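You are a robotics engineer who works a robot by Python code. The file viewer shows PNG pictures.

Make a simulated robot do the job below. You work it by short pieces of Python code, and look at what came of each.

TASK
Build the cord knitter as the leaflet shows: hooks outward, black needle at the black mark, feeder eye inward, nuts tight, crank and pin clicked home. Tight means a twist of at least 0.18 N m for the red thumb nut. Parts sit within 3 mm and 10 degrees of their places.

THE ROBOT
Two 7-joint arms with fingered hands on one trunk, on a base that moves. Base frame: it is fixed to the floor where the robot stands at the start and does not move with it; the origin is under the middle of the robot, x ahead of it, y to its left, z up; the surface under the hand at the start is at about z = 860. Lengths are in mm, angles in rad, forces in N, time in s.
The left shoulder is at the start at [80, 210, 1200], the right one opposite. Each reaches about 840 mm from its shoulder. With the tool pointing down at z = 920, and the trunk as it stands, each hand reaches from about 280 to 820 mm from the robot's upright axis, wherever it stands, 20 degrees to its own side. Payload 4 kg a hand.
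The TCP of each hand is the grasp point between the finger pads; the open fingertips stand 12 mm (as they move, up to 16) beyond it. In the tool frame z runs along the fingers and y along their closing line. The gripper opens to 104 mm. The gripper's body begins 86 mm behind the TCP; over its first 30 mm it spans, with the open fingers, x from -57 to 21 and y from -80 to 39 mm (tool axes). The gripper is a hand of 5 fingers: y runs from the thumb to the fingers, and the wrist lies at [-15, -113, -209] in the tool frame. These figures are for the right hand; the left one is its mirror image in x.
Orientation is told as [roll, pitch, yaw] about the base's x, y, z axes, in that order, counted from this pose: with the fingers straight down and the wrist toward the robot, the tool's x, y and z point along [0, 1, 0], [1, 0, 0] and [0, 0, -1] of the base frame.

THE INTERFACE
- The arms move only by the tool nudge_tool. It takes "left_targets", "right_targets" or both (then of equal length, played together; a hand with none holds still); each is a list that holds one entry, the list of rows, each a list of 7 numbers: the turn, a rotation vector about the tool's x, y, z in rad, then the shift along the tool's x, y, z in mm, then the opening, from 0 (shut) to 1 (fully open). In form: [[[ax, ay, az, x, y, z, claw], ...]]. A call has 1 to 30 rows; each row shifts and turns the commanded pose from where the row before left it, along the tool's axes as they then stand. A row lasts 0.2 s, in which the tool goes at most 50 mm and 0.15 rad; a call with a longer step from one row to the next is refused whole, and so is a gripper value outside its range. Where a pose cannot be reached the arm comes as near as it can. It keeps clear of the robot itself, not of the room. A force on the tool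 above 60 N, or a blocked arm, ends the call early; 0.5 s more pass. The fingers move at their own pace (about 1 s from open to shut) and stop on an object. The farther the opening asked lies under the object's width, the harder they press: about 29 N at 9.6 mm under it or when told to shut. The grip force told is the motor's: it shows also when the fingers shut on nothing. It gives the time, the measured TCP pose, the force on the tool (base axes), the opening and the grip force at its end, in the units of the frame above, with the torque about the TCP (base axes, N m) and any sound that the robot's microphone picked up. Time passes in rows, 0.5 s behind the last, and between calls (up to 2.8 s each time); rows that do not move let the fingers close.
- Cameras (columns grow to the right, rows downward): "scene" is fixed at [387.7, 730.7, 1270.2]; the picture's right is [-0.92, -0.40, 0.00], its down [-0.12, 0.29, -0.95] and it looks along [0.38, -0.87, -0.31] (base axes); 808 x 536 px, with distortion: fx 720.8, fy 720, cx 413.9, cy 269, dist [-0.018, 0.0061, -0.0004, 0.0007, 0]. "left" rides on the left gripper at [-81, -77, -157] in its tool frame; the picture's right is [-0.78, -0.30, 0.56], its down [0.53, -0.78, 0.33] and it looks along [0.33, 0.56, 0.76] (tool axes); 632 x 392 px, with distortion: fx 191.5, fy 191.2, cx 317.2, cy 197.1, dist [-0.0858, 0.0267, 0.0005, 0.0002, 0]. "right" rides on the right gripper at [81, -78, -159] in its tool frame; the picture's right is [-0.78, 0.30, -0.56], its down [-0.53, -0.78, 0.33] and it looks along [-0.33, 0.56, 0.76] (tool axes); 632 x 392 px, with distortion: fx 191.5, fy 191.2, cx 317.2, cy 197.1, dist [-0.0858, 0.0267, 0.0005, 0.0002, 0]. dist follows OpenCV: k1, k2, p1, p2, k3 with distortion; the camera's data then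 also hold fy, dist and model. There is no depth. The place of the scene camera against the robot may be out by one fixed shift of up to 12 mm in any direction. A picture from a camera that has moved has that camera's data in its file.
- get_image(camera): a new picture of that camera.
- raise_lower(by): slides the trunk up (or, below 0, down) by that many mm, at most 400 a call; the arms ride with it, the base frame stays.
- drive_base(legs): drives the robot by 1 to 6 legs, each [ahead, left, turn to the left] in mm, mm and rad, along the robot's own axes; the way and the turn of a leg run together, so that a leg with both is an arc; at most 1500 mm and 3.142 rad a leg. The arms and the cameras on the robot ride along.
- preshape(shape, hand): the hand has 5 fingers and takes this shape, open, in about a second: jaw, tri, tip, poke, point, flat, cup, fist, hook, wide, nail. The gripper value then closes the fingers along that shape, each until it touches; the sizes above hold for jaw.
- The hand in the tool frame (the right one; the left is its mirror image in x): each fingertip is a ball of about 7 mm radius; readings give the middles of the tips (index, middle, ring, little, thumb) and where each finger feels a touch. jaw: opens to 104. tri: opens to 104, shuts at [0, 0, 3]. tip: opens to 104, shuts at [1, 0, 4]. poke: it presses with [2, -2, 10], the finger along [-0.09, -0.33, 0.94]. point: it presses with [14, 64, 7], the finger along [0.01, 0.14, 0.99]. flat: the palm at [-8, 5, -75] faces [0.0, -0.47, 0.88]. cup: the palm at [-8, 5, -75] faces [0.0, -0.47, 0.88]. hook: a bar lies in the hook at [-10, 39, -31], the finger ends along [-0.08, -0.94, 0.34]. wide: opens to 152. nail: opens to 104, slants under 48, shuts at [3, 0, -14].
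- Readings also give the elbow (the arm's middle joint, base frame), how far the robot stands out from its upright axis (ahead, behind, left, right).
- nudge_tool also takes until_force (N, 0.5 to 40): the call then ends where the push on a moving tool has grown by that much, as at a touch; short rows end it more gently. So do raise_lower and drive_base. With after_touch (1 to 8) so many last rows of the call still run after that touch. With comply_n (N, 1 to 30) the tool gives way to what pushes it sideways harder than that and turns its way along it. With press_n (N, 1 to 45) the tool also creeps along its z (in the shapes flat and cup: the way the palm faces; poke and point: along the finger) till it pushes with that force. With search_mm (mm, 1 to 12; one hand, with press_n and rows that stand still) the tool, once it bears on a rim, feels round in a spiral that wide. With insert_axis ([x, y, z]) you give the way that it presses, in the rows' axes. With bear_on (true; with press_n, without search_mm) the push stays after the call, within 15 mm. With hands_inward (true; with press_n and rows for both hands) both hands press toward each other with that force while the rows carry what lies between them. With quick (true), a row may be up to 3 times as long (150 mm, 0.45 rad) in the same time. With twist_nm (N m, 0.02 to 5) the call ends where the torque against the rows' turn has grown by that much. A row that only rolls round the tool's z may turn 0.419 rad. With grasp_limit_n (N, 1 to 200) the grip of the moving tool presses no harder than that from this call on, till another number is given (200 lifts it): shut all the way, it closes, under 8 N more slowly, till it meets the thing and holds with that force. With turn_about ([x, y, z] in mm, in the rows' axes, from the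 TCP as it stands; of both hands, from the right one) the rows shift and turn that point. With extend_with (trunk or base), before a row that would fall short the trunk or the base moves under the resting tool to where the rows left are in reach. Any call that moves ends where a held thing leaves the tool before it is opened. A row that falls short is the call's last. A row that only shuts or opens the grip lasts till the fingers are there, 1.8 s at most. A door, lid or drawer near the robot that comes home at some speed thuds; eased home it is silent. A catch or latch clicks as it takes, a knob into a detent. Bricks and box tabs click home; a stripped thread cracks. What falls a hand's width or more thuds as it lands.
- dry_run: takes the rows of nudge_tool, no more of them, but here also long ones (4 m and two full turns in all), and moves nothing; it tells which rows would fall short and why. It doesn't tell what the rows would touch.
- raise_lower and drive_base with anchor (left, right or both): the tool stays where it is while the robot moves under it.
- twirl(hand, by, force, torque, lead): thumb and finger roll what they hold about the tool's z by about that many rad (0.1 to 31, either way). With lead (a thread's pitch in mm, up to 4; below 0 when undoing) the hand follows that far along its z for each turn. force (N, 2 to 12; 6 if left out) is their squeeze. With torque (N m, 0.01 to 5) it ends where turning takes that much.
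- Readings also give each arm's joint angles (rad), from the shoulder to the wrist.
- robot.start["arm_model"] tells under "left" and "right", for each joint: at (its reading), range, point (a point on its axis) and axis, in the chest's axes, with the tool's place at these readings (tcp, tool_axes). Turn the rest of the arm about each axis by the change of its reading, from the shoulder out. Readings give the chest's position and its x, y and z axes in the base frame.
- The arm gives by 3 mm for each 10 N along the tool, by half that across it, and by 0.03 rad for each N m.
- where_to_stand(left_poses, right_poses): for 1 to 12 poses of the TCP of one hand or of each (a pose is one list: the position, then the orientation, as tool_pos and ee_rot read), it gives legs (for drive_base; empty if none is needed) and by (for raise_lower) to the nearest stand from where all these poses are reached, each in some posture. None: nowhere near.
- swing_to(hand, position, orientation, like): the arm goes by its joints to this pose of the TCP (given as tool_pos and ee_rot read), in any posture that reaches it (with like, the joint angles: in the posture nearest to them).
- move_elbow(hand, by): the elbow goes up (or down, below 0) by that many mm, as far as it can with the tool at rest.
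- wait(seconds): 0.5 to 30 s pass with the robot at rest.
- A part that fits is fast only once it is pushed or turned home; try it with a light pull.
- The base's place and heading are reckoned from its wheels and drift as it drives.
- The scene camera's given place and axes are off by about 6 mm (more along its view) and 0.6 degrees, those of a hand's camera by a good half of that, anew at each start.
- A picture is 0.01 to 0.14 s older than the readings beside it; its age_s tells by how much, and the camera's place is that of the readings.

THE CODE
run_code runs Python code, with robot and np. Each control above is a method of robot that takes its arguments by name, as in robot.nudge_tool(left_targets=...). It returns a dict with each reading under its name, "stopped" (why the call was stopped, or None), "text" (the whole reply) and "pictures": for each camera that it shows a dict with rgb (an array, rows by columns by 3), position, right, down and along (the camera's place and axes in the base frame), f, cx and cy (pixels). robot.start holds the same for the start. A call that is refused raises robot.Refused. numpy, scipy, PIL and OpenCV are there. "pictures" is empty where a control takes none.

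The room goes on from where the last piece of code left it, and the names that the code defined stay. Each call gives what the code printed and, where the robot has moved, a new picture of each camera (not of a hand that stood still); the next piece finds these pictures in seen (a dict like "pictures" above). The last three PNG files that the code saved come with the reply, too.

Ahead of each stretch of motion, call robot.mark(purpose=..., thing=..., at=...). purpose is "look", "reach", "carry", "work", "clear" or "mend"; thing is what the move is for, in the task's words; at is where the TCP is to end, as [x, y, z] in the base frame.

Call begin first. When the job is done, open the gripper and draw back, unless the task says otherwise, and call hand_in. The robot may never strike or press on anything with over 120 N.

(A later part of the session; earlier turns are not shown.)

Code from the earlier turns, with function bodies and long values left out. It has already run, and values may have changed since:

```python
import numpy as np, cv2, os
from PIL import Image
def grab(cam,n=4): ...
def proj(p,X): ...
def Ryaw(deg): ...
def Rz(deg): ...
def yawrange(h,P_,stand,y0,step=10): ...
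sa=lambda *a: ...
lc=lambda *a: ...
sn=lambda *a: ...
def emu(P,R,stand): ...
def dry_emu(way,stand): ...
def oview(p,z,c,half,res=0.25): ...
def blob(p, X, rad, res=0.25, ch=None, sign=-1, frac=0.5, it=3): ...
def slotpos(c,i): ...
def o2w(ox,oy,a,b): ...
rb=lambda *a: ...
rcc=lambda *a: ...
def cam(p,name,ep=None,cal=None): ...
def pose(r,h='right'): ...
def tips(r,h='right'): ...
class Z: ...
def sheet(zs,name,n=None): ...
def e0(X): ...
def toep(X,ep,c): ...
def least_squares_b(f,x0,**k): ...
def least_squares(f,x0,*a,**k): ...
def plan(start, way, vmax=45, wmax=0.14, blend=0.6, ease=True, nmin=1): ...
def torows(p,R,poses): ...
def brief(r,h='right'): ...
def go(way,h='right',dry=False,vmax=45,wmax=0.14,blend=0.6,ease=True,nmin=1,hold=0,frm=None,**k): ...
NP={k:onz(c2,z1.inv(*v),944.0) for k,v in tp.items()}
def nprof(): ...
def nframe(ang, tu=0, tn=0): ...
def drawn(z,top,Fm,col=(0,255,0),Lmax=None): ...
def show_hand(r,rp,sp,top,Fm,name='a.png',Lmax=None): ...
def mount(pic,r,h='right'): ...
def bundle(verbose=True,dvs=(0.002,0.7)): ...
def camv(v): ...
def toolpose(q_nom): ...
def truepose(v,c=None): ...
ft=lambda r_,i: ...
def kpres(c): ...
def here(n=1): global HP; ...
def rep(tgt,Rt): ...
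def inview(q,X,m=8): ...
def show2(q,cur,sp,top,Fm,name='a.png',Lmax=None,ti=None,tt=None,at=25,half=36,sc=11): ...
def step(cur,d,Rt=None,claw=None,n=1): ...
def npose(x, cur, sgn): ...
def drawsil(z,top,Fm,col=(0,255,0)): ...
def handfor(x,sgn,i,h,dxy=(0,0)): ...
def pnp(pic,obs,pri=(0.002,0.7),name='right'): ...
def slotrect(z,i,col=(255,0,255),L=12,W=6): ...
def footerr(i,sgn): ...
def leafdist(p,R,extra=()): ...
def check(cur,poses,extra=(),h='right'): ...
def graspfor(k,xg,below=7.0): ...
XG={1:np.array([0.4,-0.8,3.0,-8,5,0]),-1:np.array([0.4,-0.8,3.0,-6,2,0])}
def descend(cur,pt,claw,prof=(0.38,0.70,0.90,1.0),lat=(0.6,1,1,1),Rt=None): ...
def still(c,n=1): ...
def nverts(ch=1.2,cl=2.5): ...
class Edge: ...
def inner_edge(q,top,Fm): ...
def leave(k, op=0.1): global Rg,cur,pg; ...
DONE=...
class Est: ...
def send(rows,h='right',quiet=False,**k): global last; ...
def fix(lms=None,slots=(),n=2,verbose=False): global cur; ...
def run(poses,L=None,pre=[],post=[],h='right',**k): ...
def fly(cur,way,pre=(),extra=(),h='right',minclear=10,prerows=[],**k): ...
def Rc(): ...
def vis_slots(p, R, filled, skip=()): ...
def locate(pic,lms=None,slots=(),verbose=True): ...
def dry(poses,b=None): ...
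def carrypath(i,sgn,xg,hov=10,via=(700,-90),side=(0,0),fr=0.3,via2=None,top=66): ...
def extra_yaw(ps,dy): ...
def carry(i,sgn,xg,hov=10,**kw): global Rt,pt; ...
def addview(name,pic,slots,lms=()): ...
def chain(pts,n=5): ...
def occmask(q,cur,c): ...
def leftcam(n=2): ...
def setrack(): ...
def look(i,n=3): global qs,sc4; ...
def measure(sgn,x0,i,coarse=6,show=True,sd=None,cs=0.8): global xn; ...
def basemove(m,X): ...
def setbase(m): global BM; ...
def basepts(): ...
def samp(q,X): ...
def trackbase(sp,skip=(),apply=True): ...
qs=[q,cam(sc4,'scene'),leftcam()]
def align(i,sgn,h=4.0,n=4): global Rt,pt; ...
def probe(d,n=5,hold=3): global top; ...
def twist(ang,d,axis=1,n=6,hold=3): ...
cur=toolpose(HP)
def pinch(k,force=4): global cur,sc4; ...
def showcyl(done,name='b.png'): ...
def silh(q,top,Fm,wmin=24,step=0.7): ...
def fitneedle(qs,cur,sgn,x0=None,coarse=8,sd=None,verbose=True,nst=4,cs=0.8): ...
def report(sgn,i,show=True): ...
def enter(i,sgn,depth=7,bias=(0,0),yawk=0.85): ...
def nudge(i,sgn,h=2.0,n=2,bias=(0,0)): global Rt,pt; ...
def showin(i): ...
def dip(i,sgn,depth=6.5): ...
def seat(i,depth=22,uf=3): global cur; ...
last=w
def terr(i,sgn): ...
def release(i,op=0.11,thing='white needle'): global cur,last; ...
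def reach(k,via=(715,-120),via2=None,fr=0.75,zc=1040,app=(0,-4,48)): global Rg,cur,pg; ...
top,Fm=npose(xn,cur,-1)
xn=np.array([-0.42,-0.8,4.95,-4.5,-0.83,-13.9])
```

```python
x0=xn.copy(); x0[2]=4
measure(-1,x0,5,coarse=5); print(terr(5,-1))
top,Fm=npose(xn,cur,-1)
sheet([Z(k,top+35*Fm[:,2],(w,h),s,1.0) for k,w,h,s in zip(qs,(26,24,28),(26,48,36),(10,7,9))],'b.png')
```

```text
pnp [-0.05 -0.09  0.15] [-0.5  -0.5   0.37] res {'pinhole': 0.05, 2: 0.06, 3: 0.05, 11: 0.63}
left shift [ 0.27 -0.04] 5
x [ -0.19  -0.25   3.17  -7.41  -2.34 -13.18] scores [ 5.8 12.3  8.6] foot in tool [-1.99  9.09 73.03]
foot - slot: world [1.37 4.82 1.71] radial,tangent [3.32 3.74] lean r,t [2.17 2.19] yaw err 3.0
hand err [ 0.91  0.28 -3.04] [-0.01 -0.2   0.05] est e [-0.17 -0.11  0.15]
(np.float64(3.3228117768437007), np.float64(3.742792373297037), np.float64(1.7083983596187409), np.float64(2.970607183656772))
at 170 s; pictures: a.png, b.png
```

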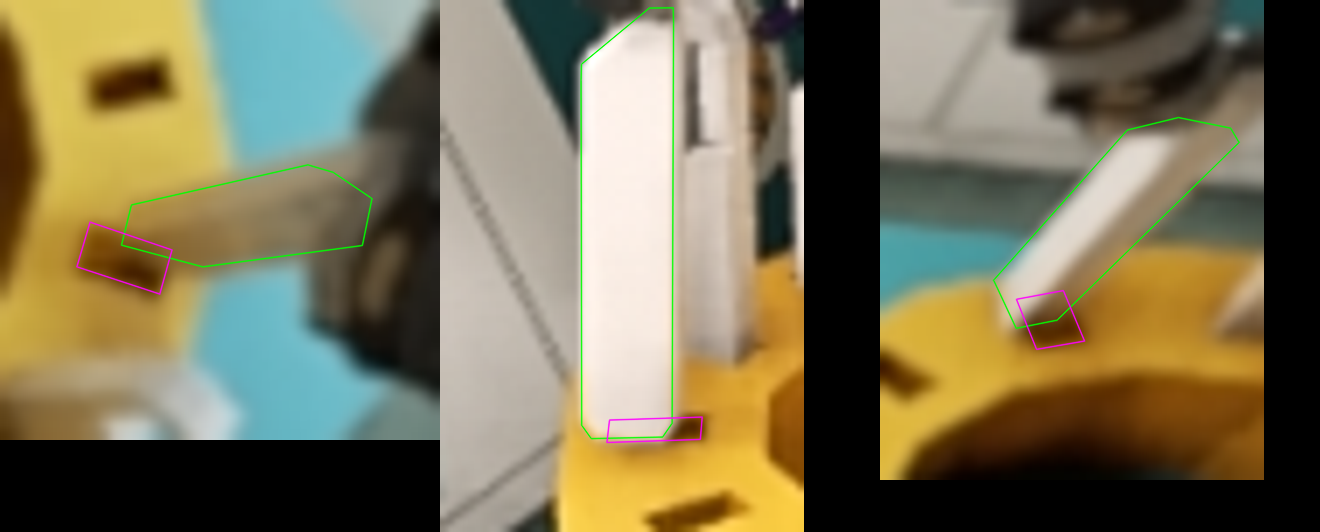

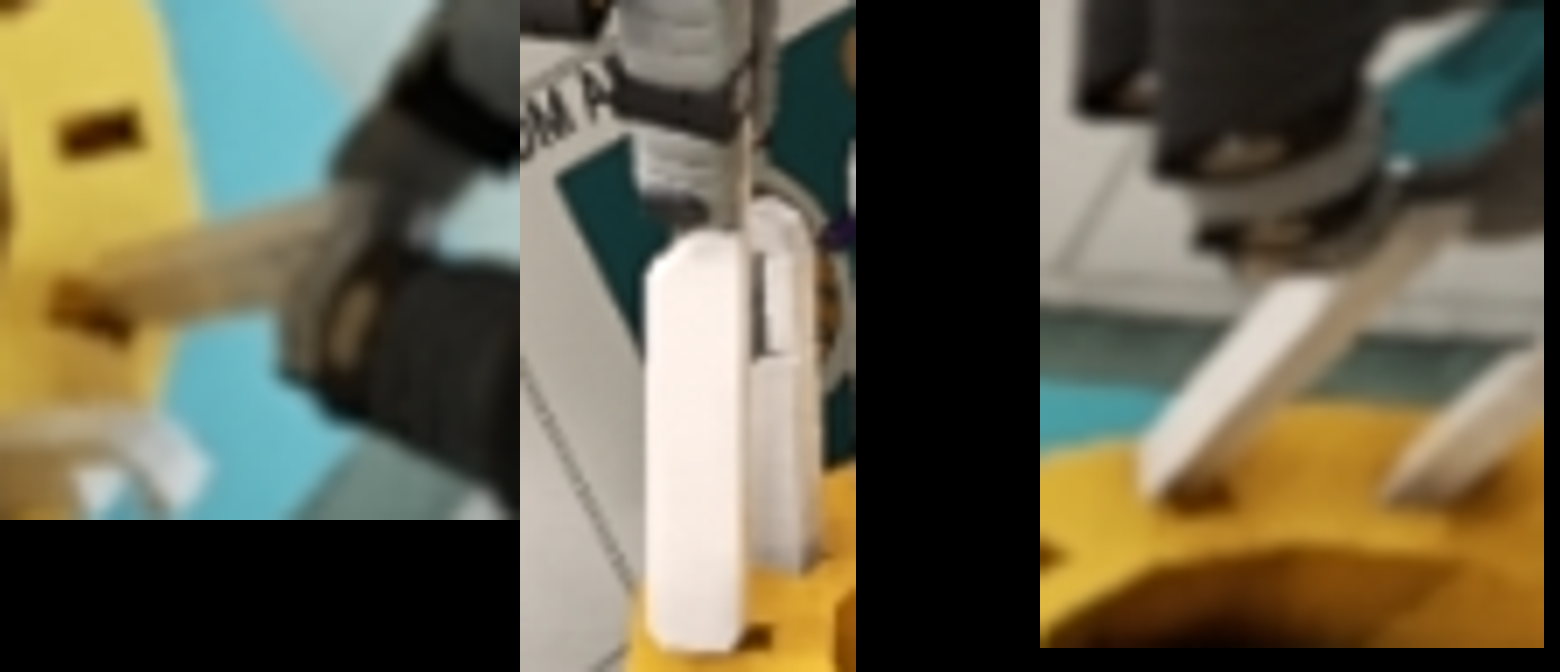

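```python
robot.mark(purpose='mend',thing='white needle',at=(cur[0]+[0,0,2]).tolist())
align(5,-1,3.5,3); measure(-1,xn,5,coarse=4); print(terr(5,-1))
```

```text
t 171.5 stop None pos [ 689.7  212.5 1031.4] rpy [  1.83   7.62 102.56] F [0.1, 0.3, 0.5] M [0.01, 0.0, -0.02] w 0.0 g 3.5 elbow [671.3, -162.0, 1201.3] q [0.684, 1.602, -1.388, 1.073, 1.766, -1.297, -0.475] tips [0.3, 6.8, 4.9] [-0.2, -7.5, 4.2] {'right_touch': [[0.8, 2.7, 1.7], None, None, None, [1.5, -3.8, 2.3]], "right joints allow a turn about the tool's z of": [2.618, -0.873]}
[[0.8, 2.7, 1.7], None, None, None, [1.5, -3.8, 2.3]]
pnp [-0.1  -0.07  0.13] [-0.11 -0.86 -0.55] res {'pinhole': 0.06, 2: 0.16, 3: 0.05, 11: 0.67}
left shift [ 0.15 -0.05] 4
x [ -1.22  -2.14   3.5   -9.63  -1.97 -17.5 ] scores [ 5.61 13.12  7.76] foot in tool [-1.81  9.84 72.97]
foot - slot: world [-2.38  0.14  4.01] radial,tangent [-2.09  1.16] lean r,t [-0.69  2.36] yaw err 4.0
hand err [-1.76 -0.45  0.55] [-0.08  0.22 -0.24] est e [-0.84 -0.18  0.37]
(np.float64(-2.087332820852862), np.float64(1.1604482485857126), np.float64(4.014237970013255), np.float64(4.018555657542985))
at 172 s; pictures: scene, a.png
```

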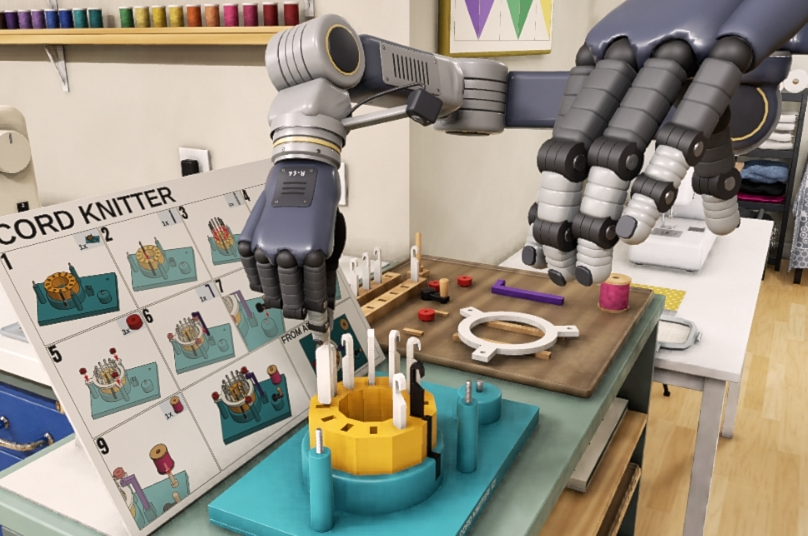

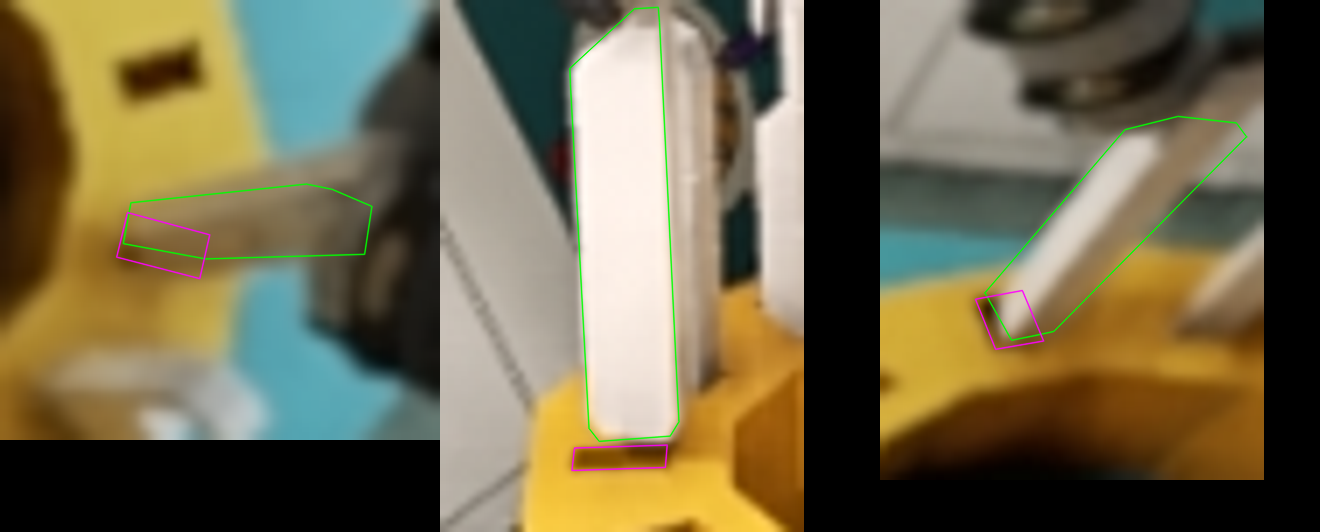

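```python
import matplotlib
matplotlib.use('Agg')
import matplotlib.pyplot as plt
def prof(q,top,Fm,s0=35,s1=70,W=12):
    ax=Fm[:,2]; c=top+0.5*(s0+s1)*ax; v=c-q['position']; v-=ax*(v@ax); v/=np.linalg.norm(v); u=np.cross(ax,v)
    g=np.arange(-W,W+0.01,0.1); ss=np.arange(s0,s1,0.5)
    X=top+ss[:,None,None]*ax+g[None,:,None]*u; uv=proj(q,X.reshape(-1,3)).reshape(len(ss),len(g),2).astype('f4')
    im=cv2.remap(q['rgb'].astype('f4'),uv[...,0],uv[...,1],cv2.INTER_CUBIC)
    cs=[(a*5.75*Fm[:,0]+b*2.65*Fm[:,1]) for a in(-1,1) for b in(-1,1)]
    return g,im,[(c_@u,c_@v) for c_ in cs],np.degrees(np.arctan2(v@Fm[:,0],v@Fm[:,1]))
top,Fm=npose(xn,cur,-1)
fig,ax=plt.subplots(2,3,figsize=(16,9))
for j,k in enumerate(qs):
    g,im,cs,an=prof(k,top,Fm); ax[0,j].imshow(im.clip(0,255).astype('u1'),extent=(g[0],g[-1],70,35),aspect='auto'); m=im[20:].mean(0)
    for c_,col in zip(m.T,'rgb'): ax[1,j].plot(g,c_,col)
    for a,b in cs: ax[1,j].axvline(a,color='k' if b<0 else '0.7')
    ax[1,j].set_title('%.1f'%an); ax[1,j].set_xlim(g[0],g[-1])
plt.tight_layout(); plt.savefig('a.png',dpi=80); plt.close()
```

```text
Traceback (most recent call last):
  File "code102", line 1, in <module>
    import matplotlib
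ModuleNotFoundError: No module named 'matplotlib'
at 172 s; pictures: none, as the robot has not moved
```

```python
def prof(q,top,Fm,s0=35,s1=70,W=12):
    ax=Fm[:,2]; c=top+0.5*(s0+s1)*ax; v=c-q['position']; v-=ax*(v@ax); v/=np.linalg.norm(v); u=np.cross(ax,v)
    g=np.arange(-W,W+0.01,0.05); ss=np.arange(s0,s1,0.15)
    X=top+ss[:,None,None]*ax+g[None,:,None]*u; uv=proj(q,X.reshape(-1,3)).reshape(len(ss),len(g),2).astype('f4')
    im=cv2.remap(q['rgb'].astype('f4'),uv[...,0],uv[...,1],cv2.INTER_CUBIC)
    cs=[(a*5.75*Fm[:,0]+b*2.65*Fm[:,1]) for a in(-1,1) for b in(-1,1)]
    return g,im,[(c_@u,c_@v) for c_ in cs],np.degrees(np.arctan2(v@Fm[:,0],v@Fm[:,1]))
def profplot(qs,top,Fm,name='a.png',s0=30,s1=76):
    out=[]
    for k in qs:
        g,im,cs,an=prof(k,top,Fm,s0,s1); m=im[int(len(im)*0.45):int(len(im)*0.85)].mean(0); P=np.full((280,len(g),3),255,'u1'); I=im.clip(0,255).astype('u1').copy()
        for j,col in enumerate([(255,0,0),(0,160,0),(0,0,255)]): cv2.polylines(P,[np.c_[np.arange(len(g)),270-m[:,j]].astype('i4')],False,col,1,cv2.LINE_AA)
        for a,b in cs:
            x=int((a-g[0])/0.05); cv2.line(P,(x,0),(x,280),(0,0,0) if b<0 else (190,190,190),1); cv2.line(I,(x,0),(x,12),(0,255,0),1); cv2.line(I,(x,len(I)-12),(x,len(I)),(0,255,0),1)
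        for t in range(-12,13): cv2.line(P,(int((t-g[0])/0.05),272),(int((t-g[0])/0.05),280),(0,0,0),1)
        print('view angle %.1f'%an,np.round(cs,2).tolist()); out.append(np.vstack([I,P]))
    Image.fromarray(np.hstack(out)).save(name)
top,Fm=npose(xn,cur,-1); profplot(qs,top,Fm)
```

```text
view angle 76.4 [[1.23, -6.21], [-3.92, -4.97], [3.92, 4.97], [-1.23, 6.21]]
view angle -179.9 [[5.75, 2.66], [5.75, -2.64], [-5.75, 2.64], [-5.75, -2.66]]
view angle 133.1 [[5.86, -2.39], [2.0, -6.01], [-2.0, 6.01], [-5.86, 2.39]]
at 172 s; pictures: a.png
```

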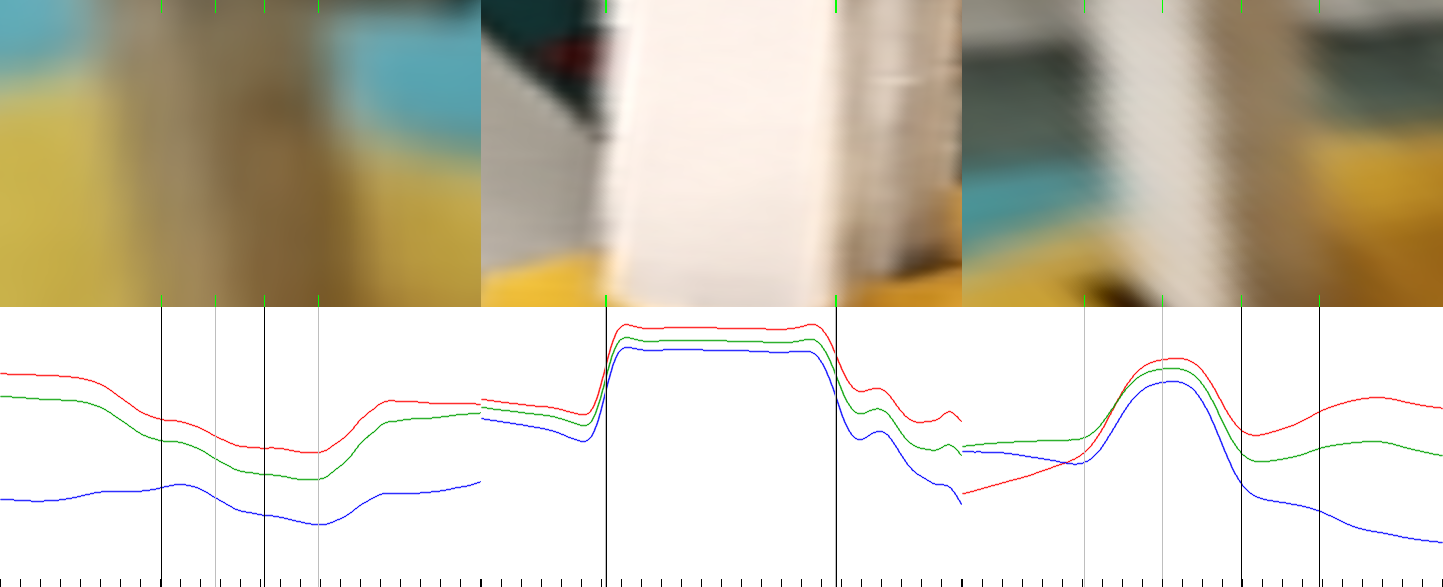

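```python
x0=np.array([0.2,0.0,3.3,-7.5,-1.5,-3.5])
SDY=np.array([1.5,2,2.5,15,12,0.25])
xn=fitneedle(qs,cur,-1,x0=x0,coarse=3,sd=SDY); report(-1,5)
top,Fm=npose(xn,cur,-1); profplot(qs,top,Fm,'b.png')
```

```text
x [ 0.3  -0.83  3.31 -8.06 -2.   -3.53] scores [ 6.22 10.55  8.66] foot in tool [-1.85  9.12 73.07]
foot - slot: world [-2.19 -0.57  4.01] radial,tangent [-2.22  0.44] lean r,t [0.16 0.45] yaw err -9.9
view angle 57.2 [[-0.88, -6.27], [-5.34, -3.4], [5.34, 3.4], [0.88, 6.27]]
view angle 166.6 [[6.21, 1.24], [4.98, -3.91], [-4.98, 3.91], [-6.21, -1.24]]
view angle 117.9 [[5.04, -3.84], [0.35, -6.32], [-0.35, 6.32], [-5.04, 3.84]]
at 172 s; pictures: a.png, b.png
```

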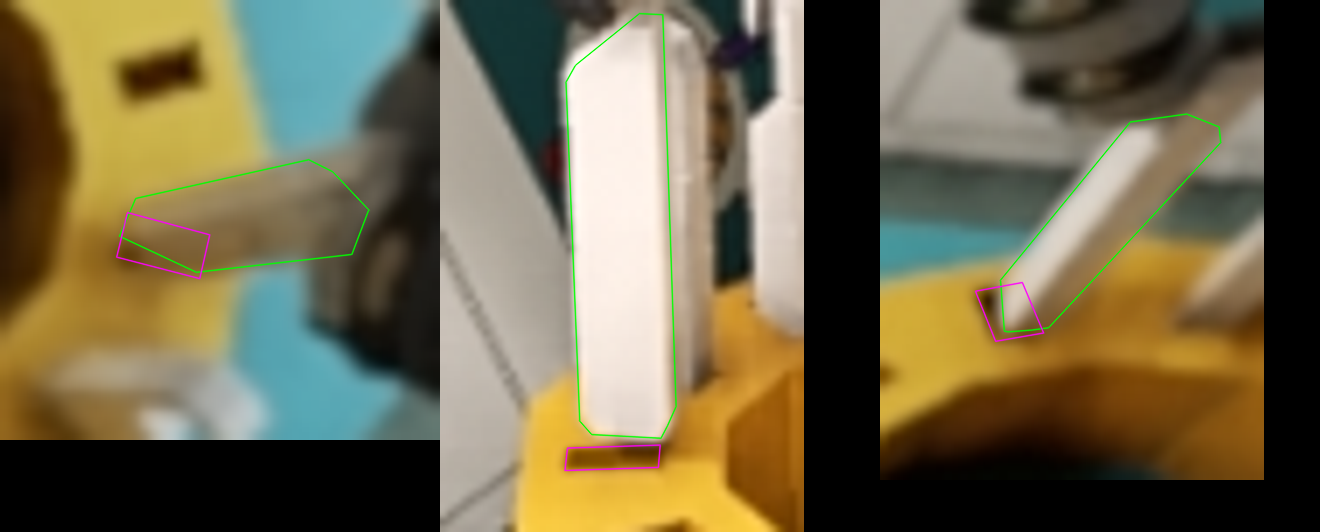

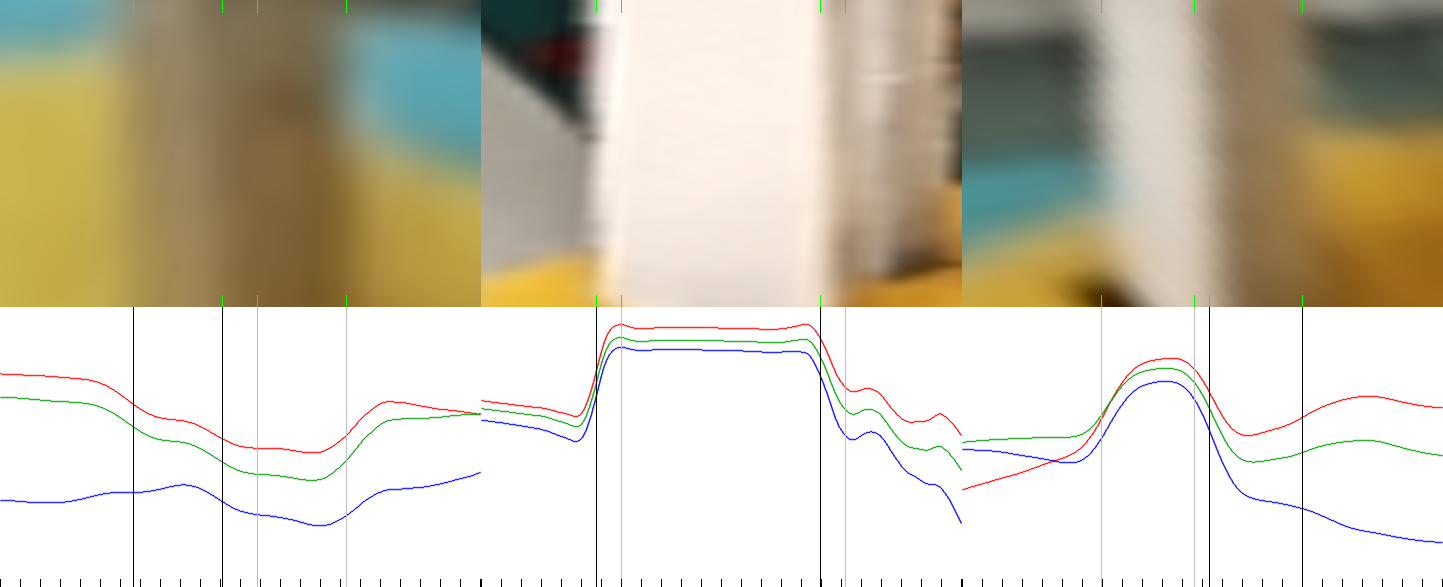

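```python
align(5,-1,3.0,3); measure(-1,xn,5,coarse=3,sd=SDY); print(terr(5,-1))
top,Fm=npose(xn,cur,-1); profplot(qs,top,Fm,'b.png')
```

```text
t 172.4 stop None pos [ 691.1  213.5 1030.1] rpy [  1.83   8.02 112.24] F [-0.1, -0.7, -1.0] M [0.04, 0.03, 0.05] w 0.0 g 4.2 elbow [667.0, -143.4, 1196.7] q [0.632, 1.588, -1.354, 0.969, 1.806, -1.384, -0.689] tips [0.3, 6.8, 4.9] [-0.2, -7.5, 4.2] {'right_touch': [[0.4, 3.5, 2.9], None, None, None, [0.3, -2.5, 2.1]], "right joints allow a turn about the tool's z of": [2.793, -0.698]}
[[0.4, 3.5, 2.9], None, None, None, [0.3, -2.5, 2.1]]
pnp [ 0.   -0.06  0.02] [-0.94 -1.18 -0.58] res {'pinhole': 0.04, 2: 0.27, 3: 0.07, 11: 0.39}
left shift [ 0.1  -0.06] 4
x [-0.31 -0.96  3.74 -8.24 -1.6  -3.58] scores [ 6.1  11.36  8.69] foot in tool [-1.96  9.2  73.48]
foot - slot: world [-1.08  0.19  3.01] radial,tangent [-0.89  0.64] lean r,t [-0.49  0.19] yaw err -0.1
hand err [-1.05  0.2   0.44] [-0.05  0.08 -0.15] est e [-0.56  0.14  0.32]
(np.float64(-0.8920095724516518), np.float64(0.6437676728056465), np.float64(3.011549045034826), np.float64(-0.13521407259241214))
view angle 58.3 [[-0.77, -6.28], [-5.28, -3.5], [5.28, 3.5], [0.77, 6.28]]
view angle 175.8 [[5.93, 2.23], [5.54, -3.06], [-5.54, 3.06], [-5.93, -2.23]]
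view angle 126.6 [[5.56, -3.04], [1.3, -6.2], [-1.3, 6.2], [-5.56, 3.04]]
at 172 s; pictures: scene, right, a.png, b.png
```

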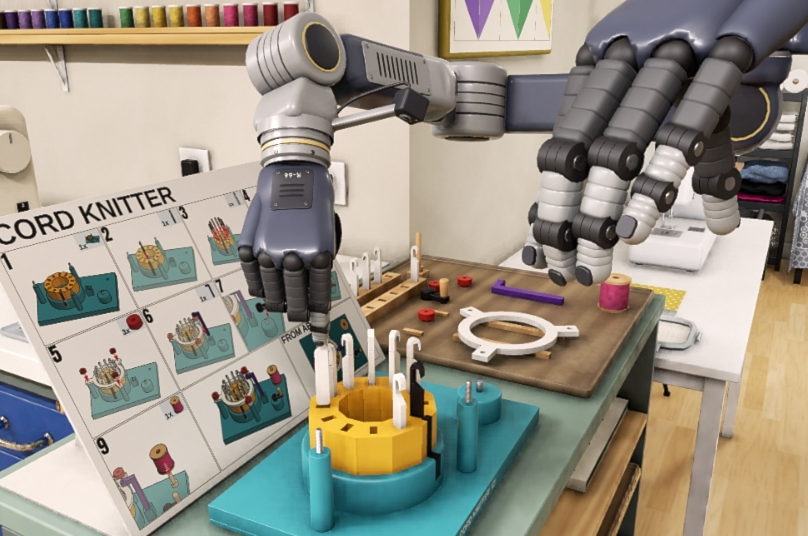

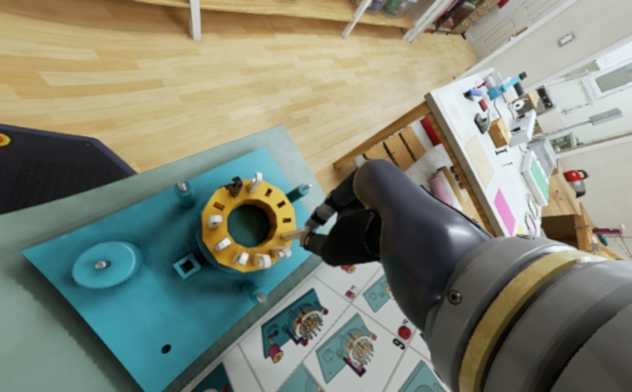

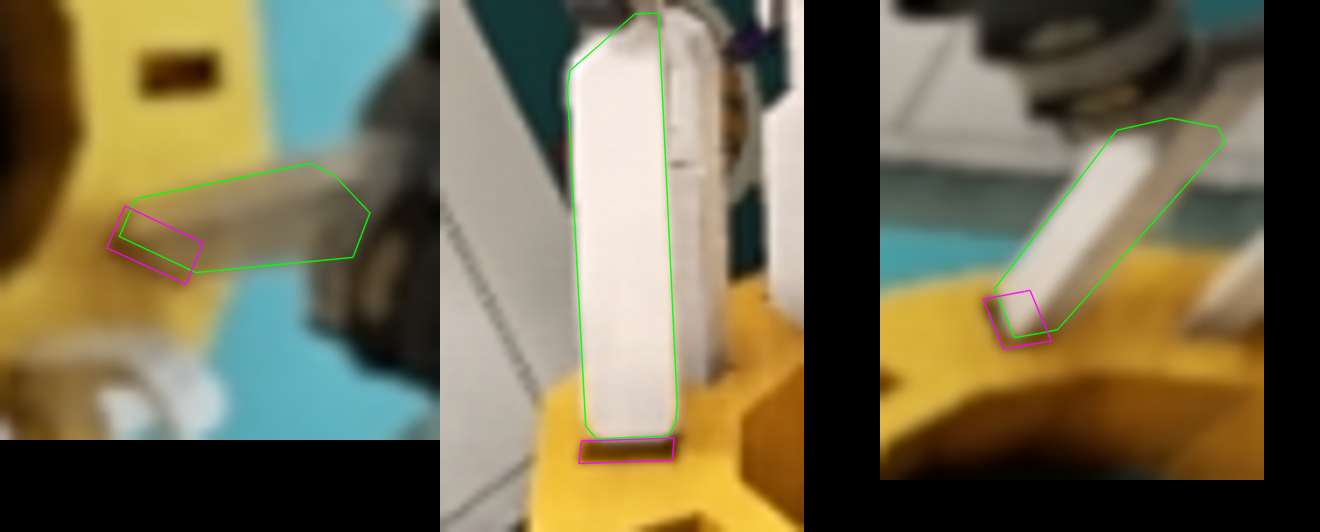

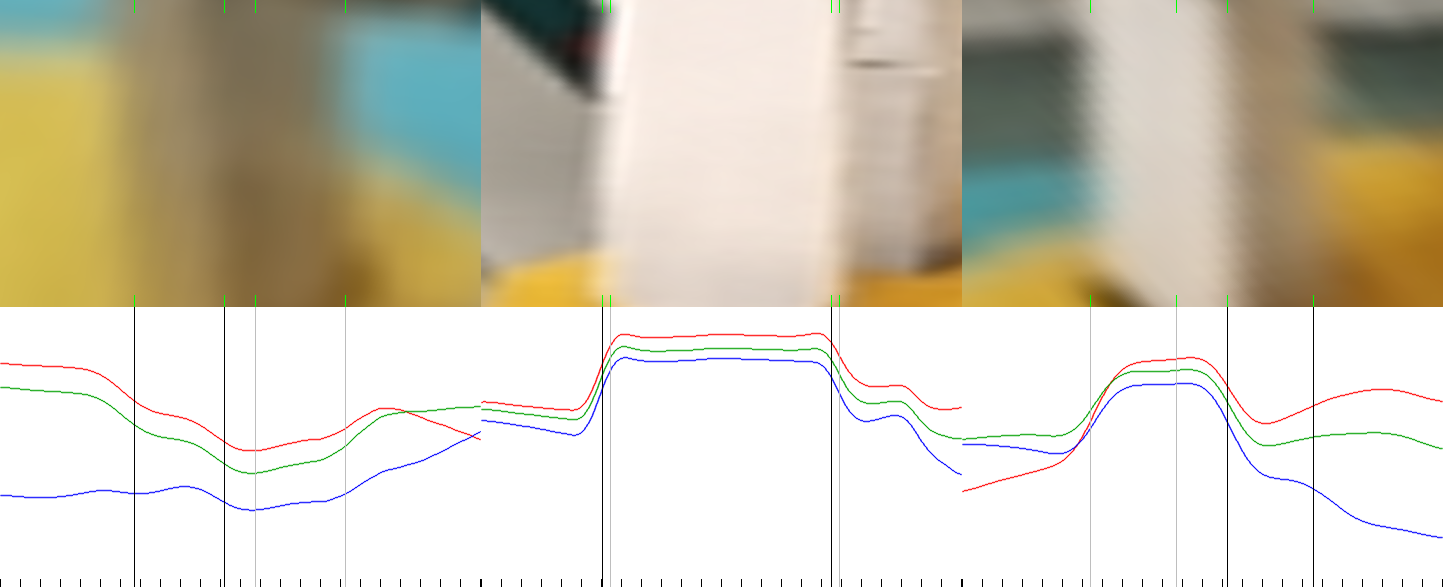

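```python
robot.mark(purpose='carry',thing='white needle',at=(cur[0]-[0,0,21]).tolist())
r=dip(5,-1)
```

```text
t 173.9 stop None pos [ 692.8  214.5 1020.8] rpy [  1.72   8.02 112.19] F [-0.2, -0.3, -1.0] M [-0.01, -0.04, -0.03] w 0.0 g 3.6 elbow [668.6, -147.4, 1193.0] q [0.632, 1.571, -1.36, 0.969, 1.792, -1.37, -0.695] tips [0.3, 6.8, 4.9] [-0.2, -7.5, 4.2] {'right_touch': [[0.8, 3.3, 1.5], None, None, None, [1.5, -3.3, 2.3]], "right joints allow a turn about the tool's z of": [2.793, -0.698]}
[[0.8, 3.3, 1.5], None, None, None, [1.5, -3.3, 2.3]]
pnp [ 0.   -0.09  0.08] [-1.1  -1.   -0.73] res {'pinhole': 0.04, 2: 0.11, 3: 0.09, 11: 1.74}
left shift [ 0.14 -0.08] 4
moved [ 1.68  0.12 -9.64] foot if rigid [ 0.58  0.33 -6.63]
at 174 s; pictures: scene, right, a.png
```

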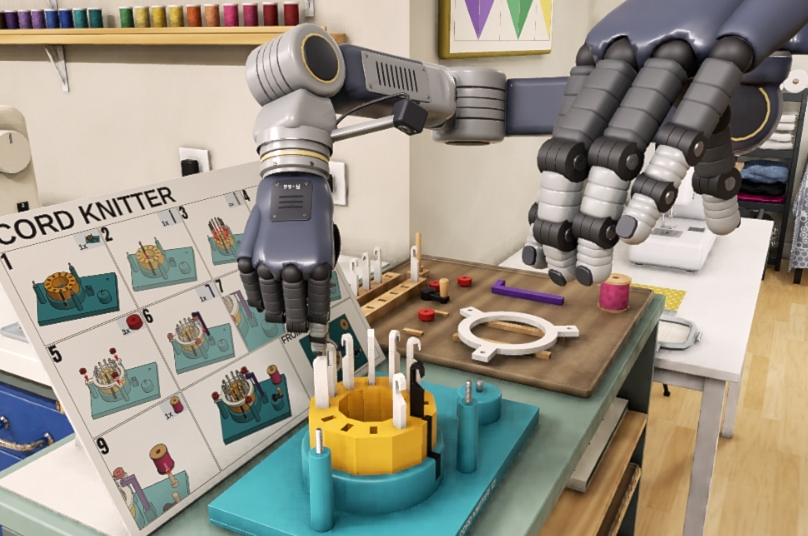

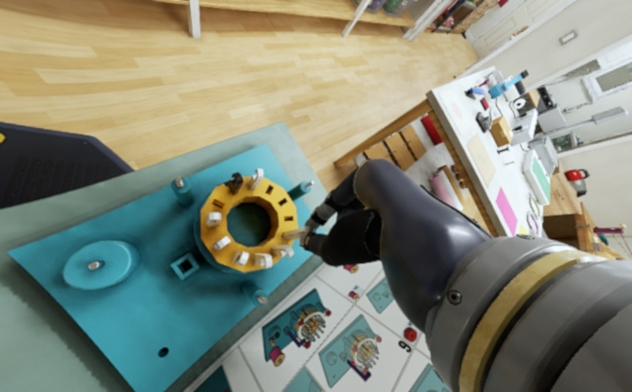

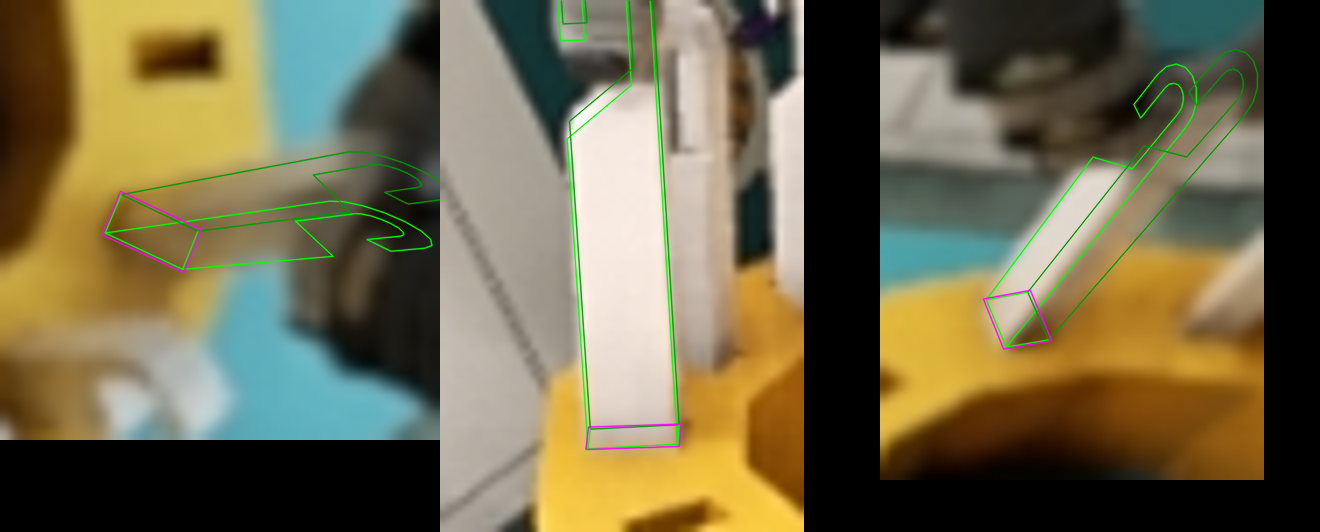

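```python
r=seat(5,depth=16); 
if r['stopped'] is None: release(5)
showcyl(DONE)
```

```text
t 174.8 stop None pos [ 691.1  214.6 1011.4] rpy [  1.83   8.02 112.19] F [0.1, 0.5, -0.2] M [0.02, -0.01, 0.01] w 0.0 g 4.4 elbow [666.0, -145.3, 1187.6] q [0.634, 1.553, -1.365, 0.974, 1.782, -1.358, -0.696] tips [0.3, 6.8, 4.9] [-0.2, -7.5, 4.2] {'right_touch': [[1.2, 3.0, 2.1], None, None, None, [2.0, -3.3, 2.9]], "right joints allow a turn about the tool's z of": [2.793, -0.698]}
[[1.2, 3.0, 2.1], None, None, None, [2.0, -3.3, 2.9]]
eye over slot [ 0.58  2.35 55.3 ]
shift [ 1.14 -2.36 -0.  ]
None
base [-0.1  -2.58  0.49] change [-0.01 -0.07 -0.01] {'left': 0.19, 'rightedge': 0.17, 's2': 0.1, 's3': 0.09, 's4': 0.11, 'stud1': 0.1}
at 176 s; pictures: scene, right, b.png
```

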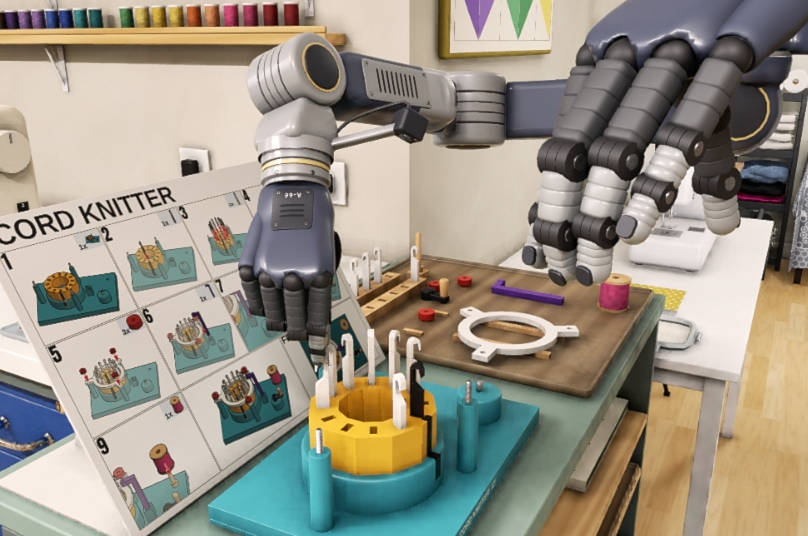

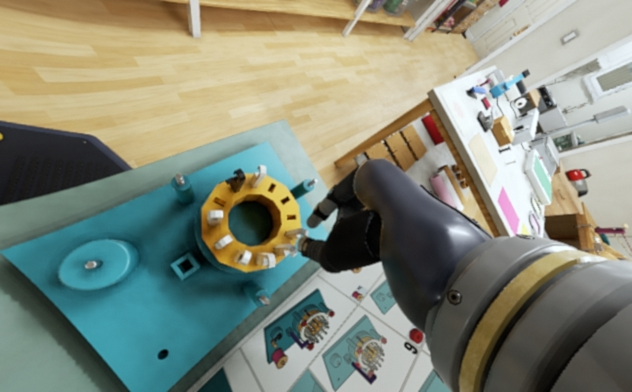

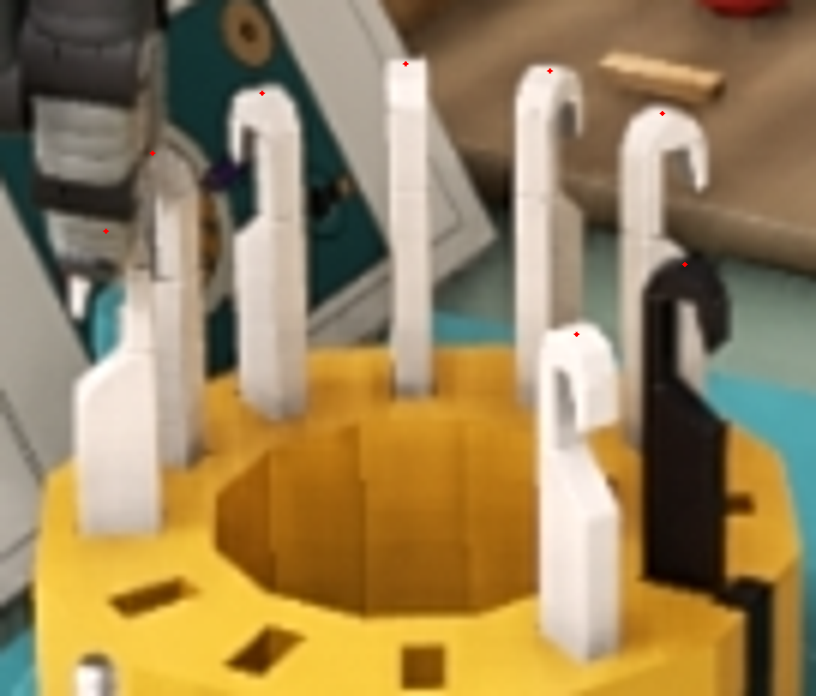

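```python
def showhover(k):
    q=fix(); z=Z(q,NP[k],(50,40),8); z.dot(NP[k],(255,0,0))
    for i in (0,4): z.ball(cur[0]+cur[1]@ft(last,i),7)
    s=grab('scene',2); z2=Z(cam(s,'scene'),NP[k]+[0,0,5],(40,40),8); z2.dot(NP[k],(255,0,0))
    sheet([z,z2],'a.png')
reach('B2',via=(750,-205),app=(-8,-6,44),fr=0.9); showhover('B2')
```

```text
16 rows; leaflet clearance 75; every row is in reach
hover err [ 0.32  1.52 21.6 ] [0.07 0.1  0.16] est e [ 0.23  0.68 -0.16]
at 180 s; pictures: scene, right, a.png
```

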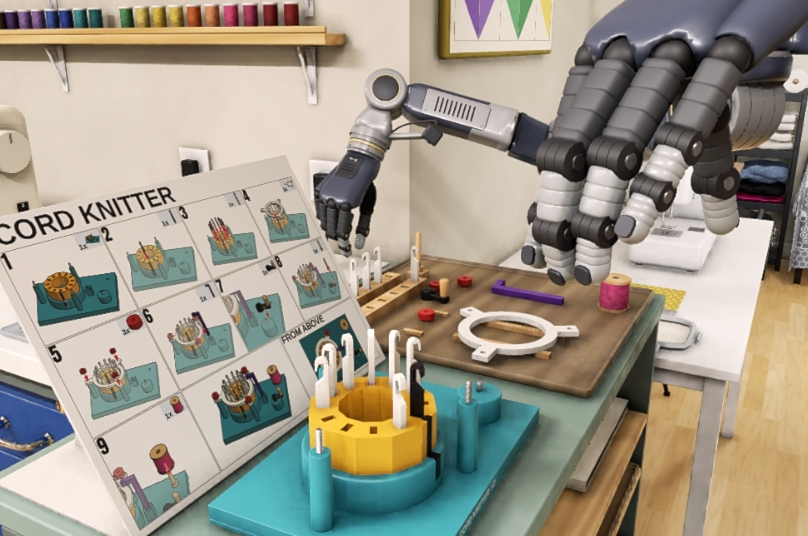

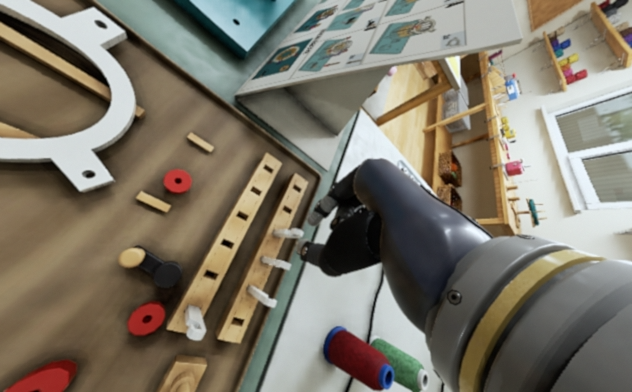

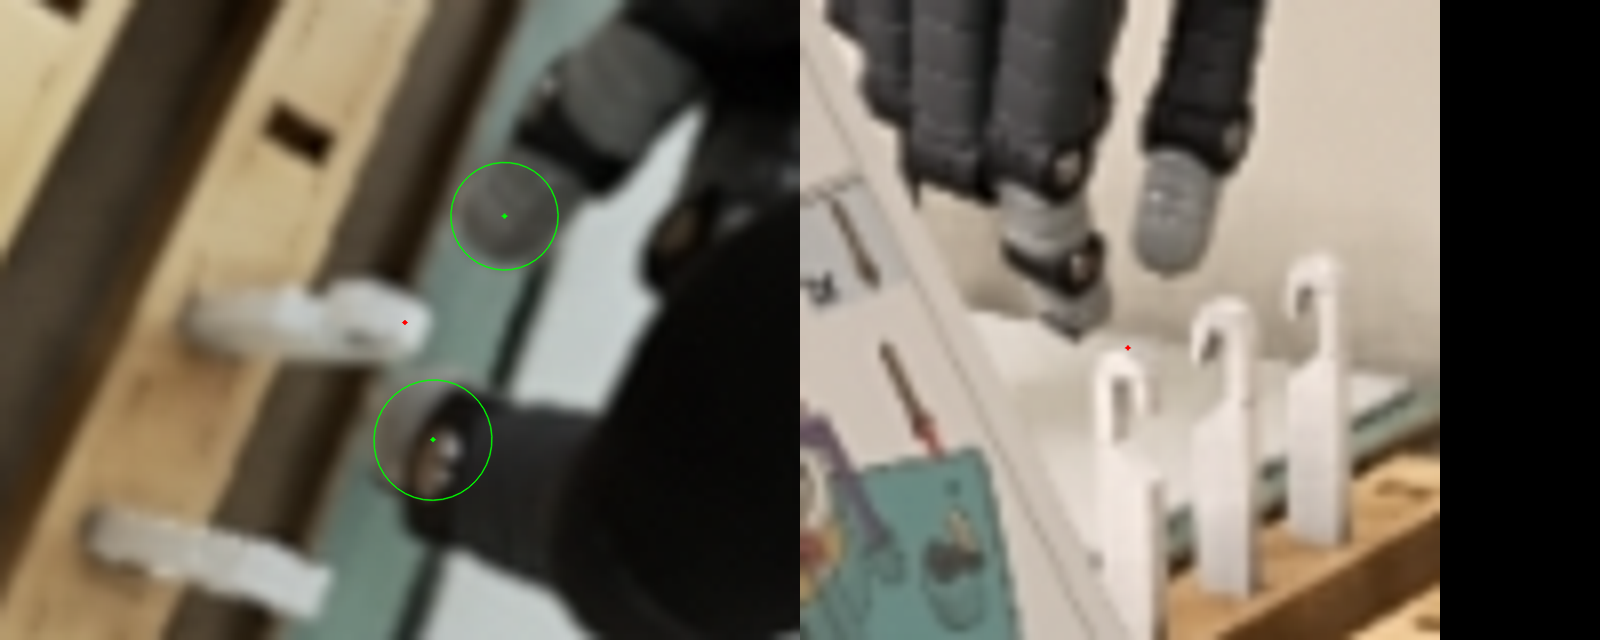

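```python
def showpinch(q,k):
    z=Z(q,NP[k],(50,40),8); z.dot(NP[k],(255,0,0))
    for i in (0,4): z.ball(cur[0]+cur[1]@ft(last,i),7)
    s=grab('scene',2); z2=Z(cam(s,'scene'),NP[k]+[0,0,-5],(40,40),8); z2.dot(NP[k],(255,0,0))
    sheet([z,z2],'a.png')
q=pinch('B2'); showpinch(q,'B2')
```

```text
err [ 0.51 -0.13 -1.29]
t 182.1 stop None pos [ 881.4 -236.2  942.7] rpy [-6.13  7.73 79.35] F [0.4, -0.4, -0.1] M [0.0, 0.0, 0.0] w 0.0 g 4.1 elbow [579.6, -411.2, 1094.3] q [1.639, 1.251, -1.133, 1.094, 1.496, -1.473, -1.143] tips [2.1, 7.0, 4.5] [-0.1, -8.7, 2.5] {'right_touch': [[1.1, 3.5, 3.8], None, None, None, [0.2, -2.8, 2.8]], "right joints allow a turn about the tool's z of": [4.189, -1.222]}
[[1.1, 3.5, 3.8], None, None, None, [0.2, -2.8, 2.8]]
err [0.32 0.39 0.46]
at 182 s; pictures: scene, right, a.png
```

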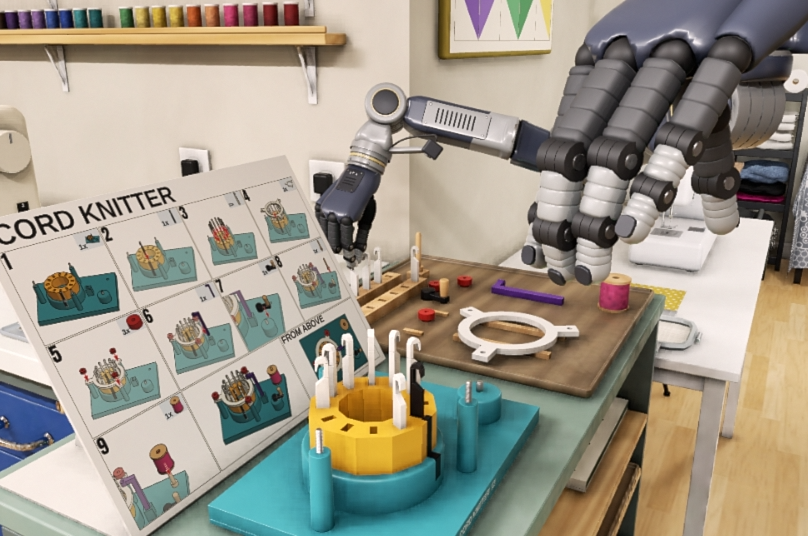

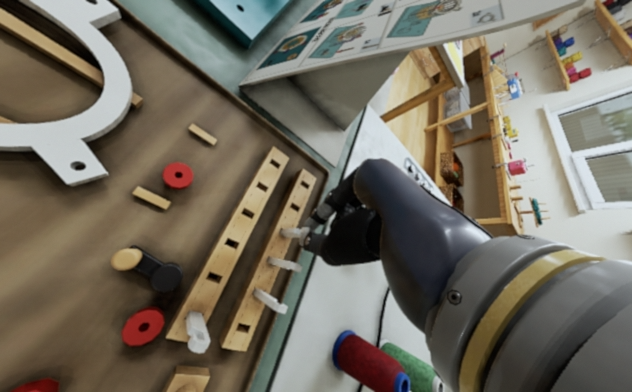

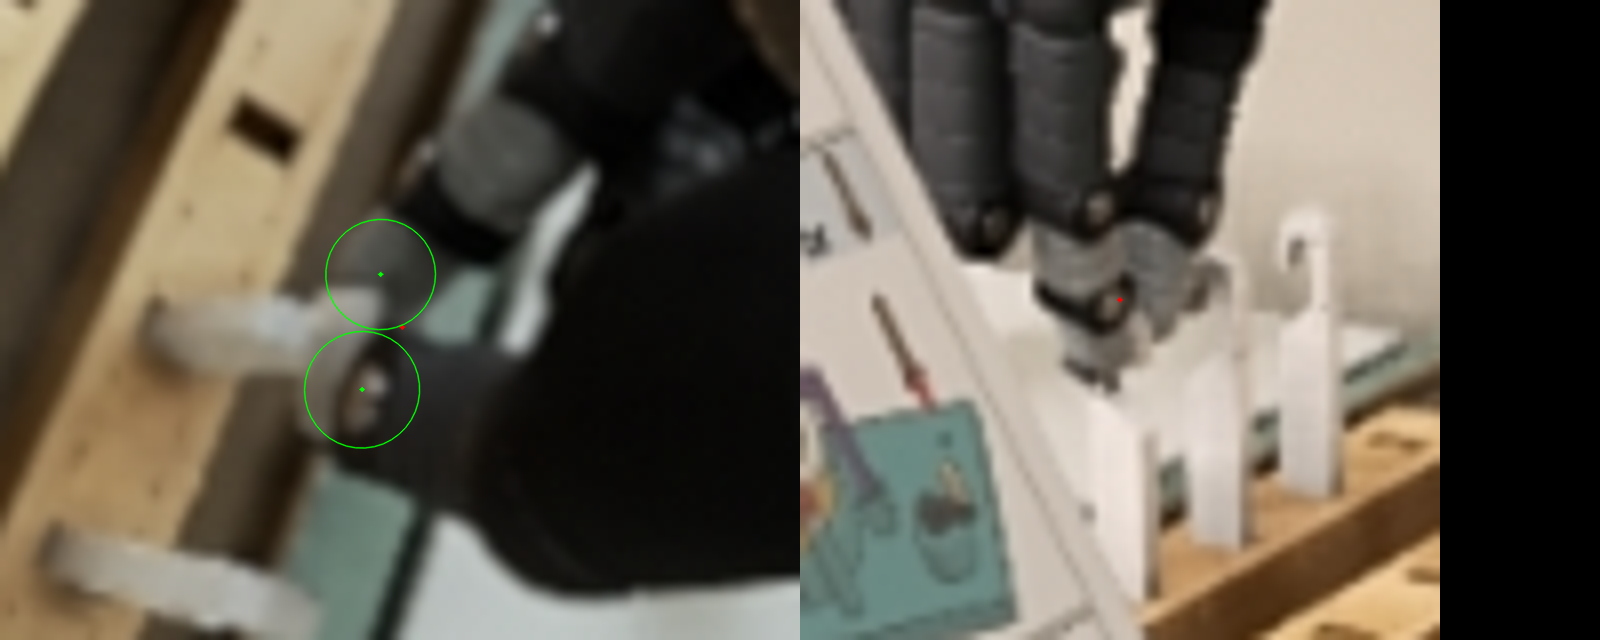

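```python
SD3=np.array([1.5,2,2.5,15,12,1.2])
xg=np.array(XG[1],float)
carry(2,1,xg,side=(-35,-5),via=(735,-130),fr=0.3,top=72,hov=9)
measure(1,xg,2,coarse=(12,9),cs=1.0,sd=SD3); print(terr(2,1))
top,Fm=npose(xn,cur,1); profplot(qs,top,Fm,'b.png')
```

```text
18 rows; leaflet clearance 76; every row is in reach
t 186.8 stop None pos [ 628.9  234.6 1037.5] rpy [-6.36  7.62 21.43] F [1.1, 0.5, 0.2] M [0.0, 0.0, -0.01] w 0.0 g 3.8 elbow [642.8, -73.4, 1228.5] q [0.379, 1.695, -1.484, 1.269, 1.134, -1.705, 1.346] tips [1.0, 8.1, 3.8] [0.8, -6.2, 3.0] {'right_touch': [[0.8, 4.1, 2.7], None, None, None, [0.9, -3.5, 2.6]], "right joints allow a turn about the tool's z of": [1.047, -2.443]}
[[0.8, 4.1, 2.7], None, None, None, [0.9, -3.5, 2.6]]
pnp [-0.07 -0.01 -0.  ] [-0.45  0.45  0.2 ] res {'pinhole': 0.11, 4: 0.09}
left shift [ 0.87 -0.15] 2
x [ 0.87  0.71  3.58 -6.7   5.72 -3.78] scores [10.14 13.07  8.69] foot in tool [ 8.14  8.68 73.25]
foot - slot: world [-4.36  0.81 10.37] radial,tangent [2.62 3.57] lean r,t [-0.43  1.22] yaw err -0.2
hand err [-3.66  1.38  2.27] [-0.13 -0.15  0.08] est e [-1.37  0.65  1.  ]
(np.float64(2.620175367359257), np.float64(3.574388524605397), np.float64(10.368396620666317), np.float64(-0.18317331813373475))
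view angle -118.9 [[0.45, 6.31], [5.1, 3.76], [-5.1, -3.76], [-0.45, -6.31]]
view angle -89.9 [[-2.66, 5.75], [2.64, 5.75], [-2.64, -5.75], [2.66, -5.75]]
view angle -147.9 [[3.46, 5.3], [6.28, 0.81], [-6.28, -0.81], [-3.46, -5.3]]
at 187 s; pictures: scene, right, a.png, b.png
```

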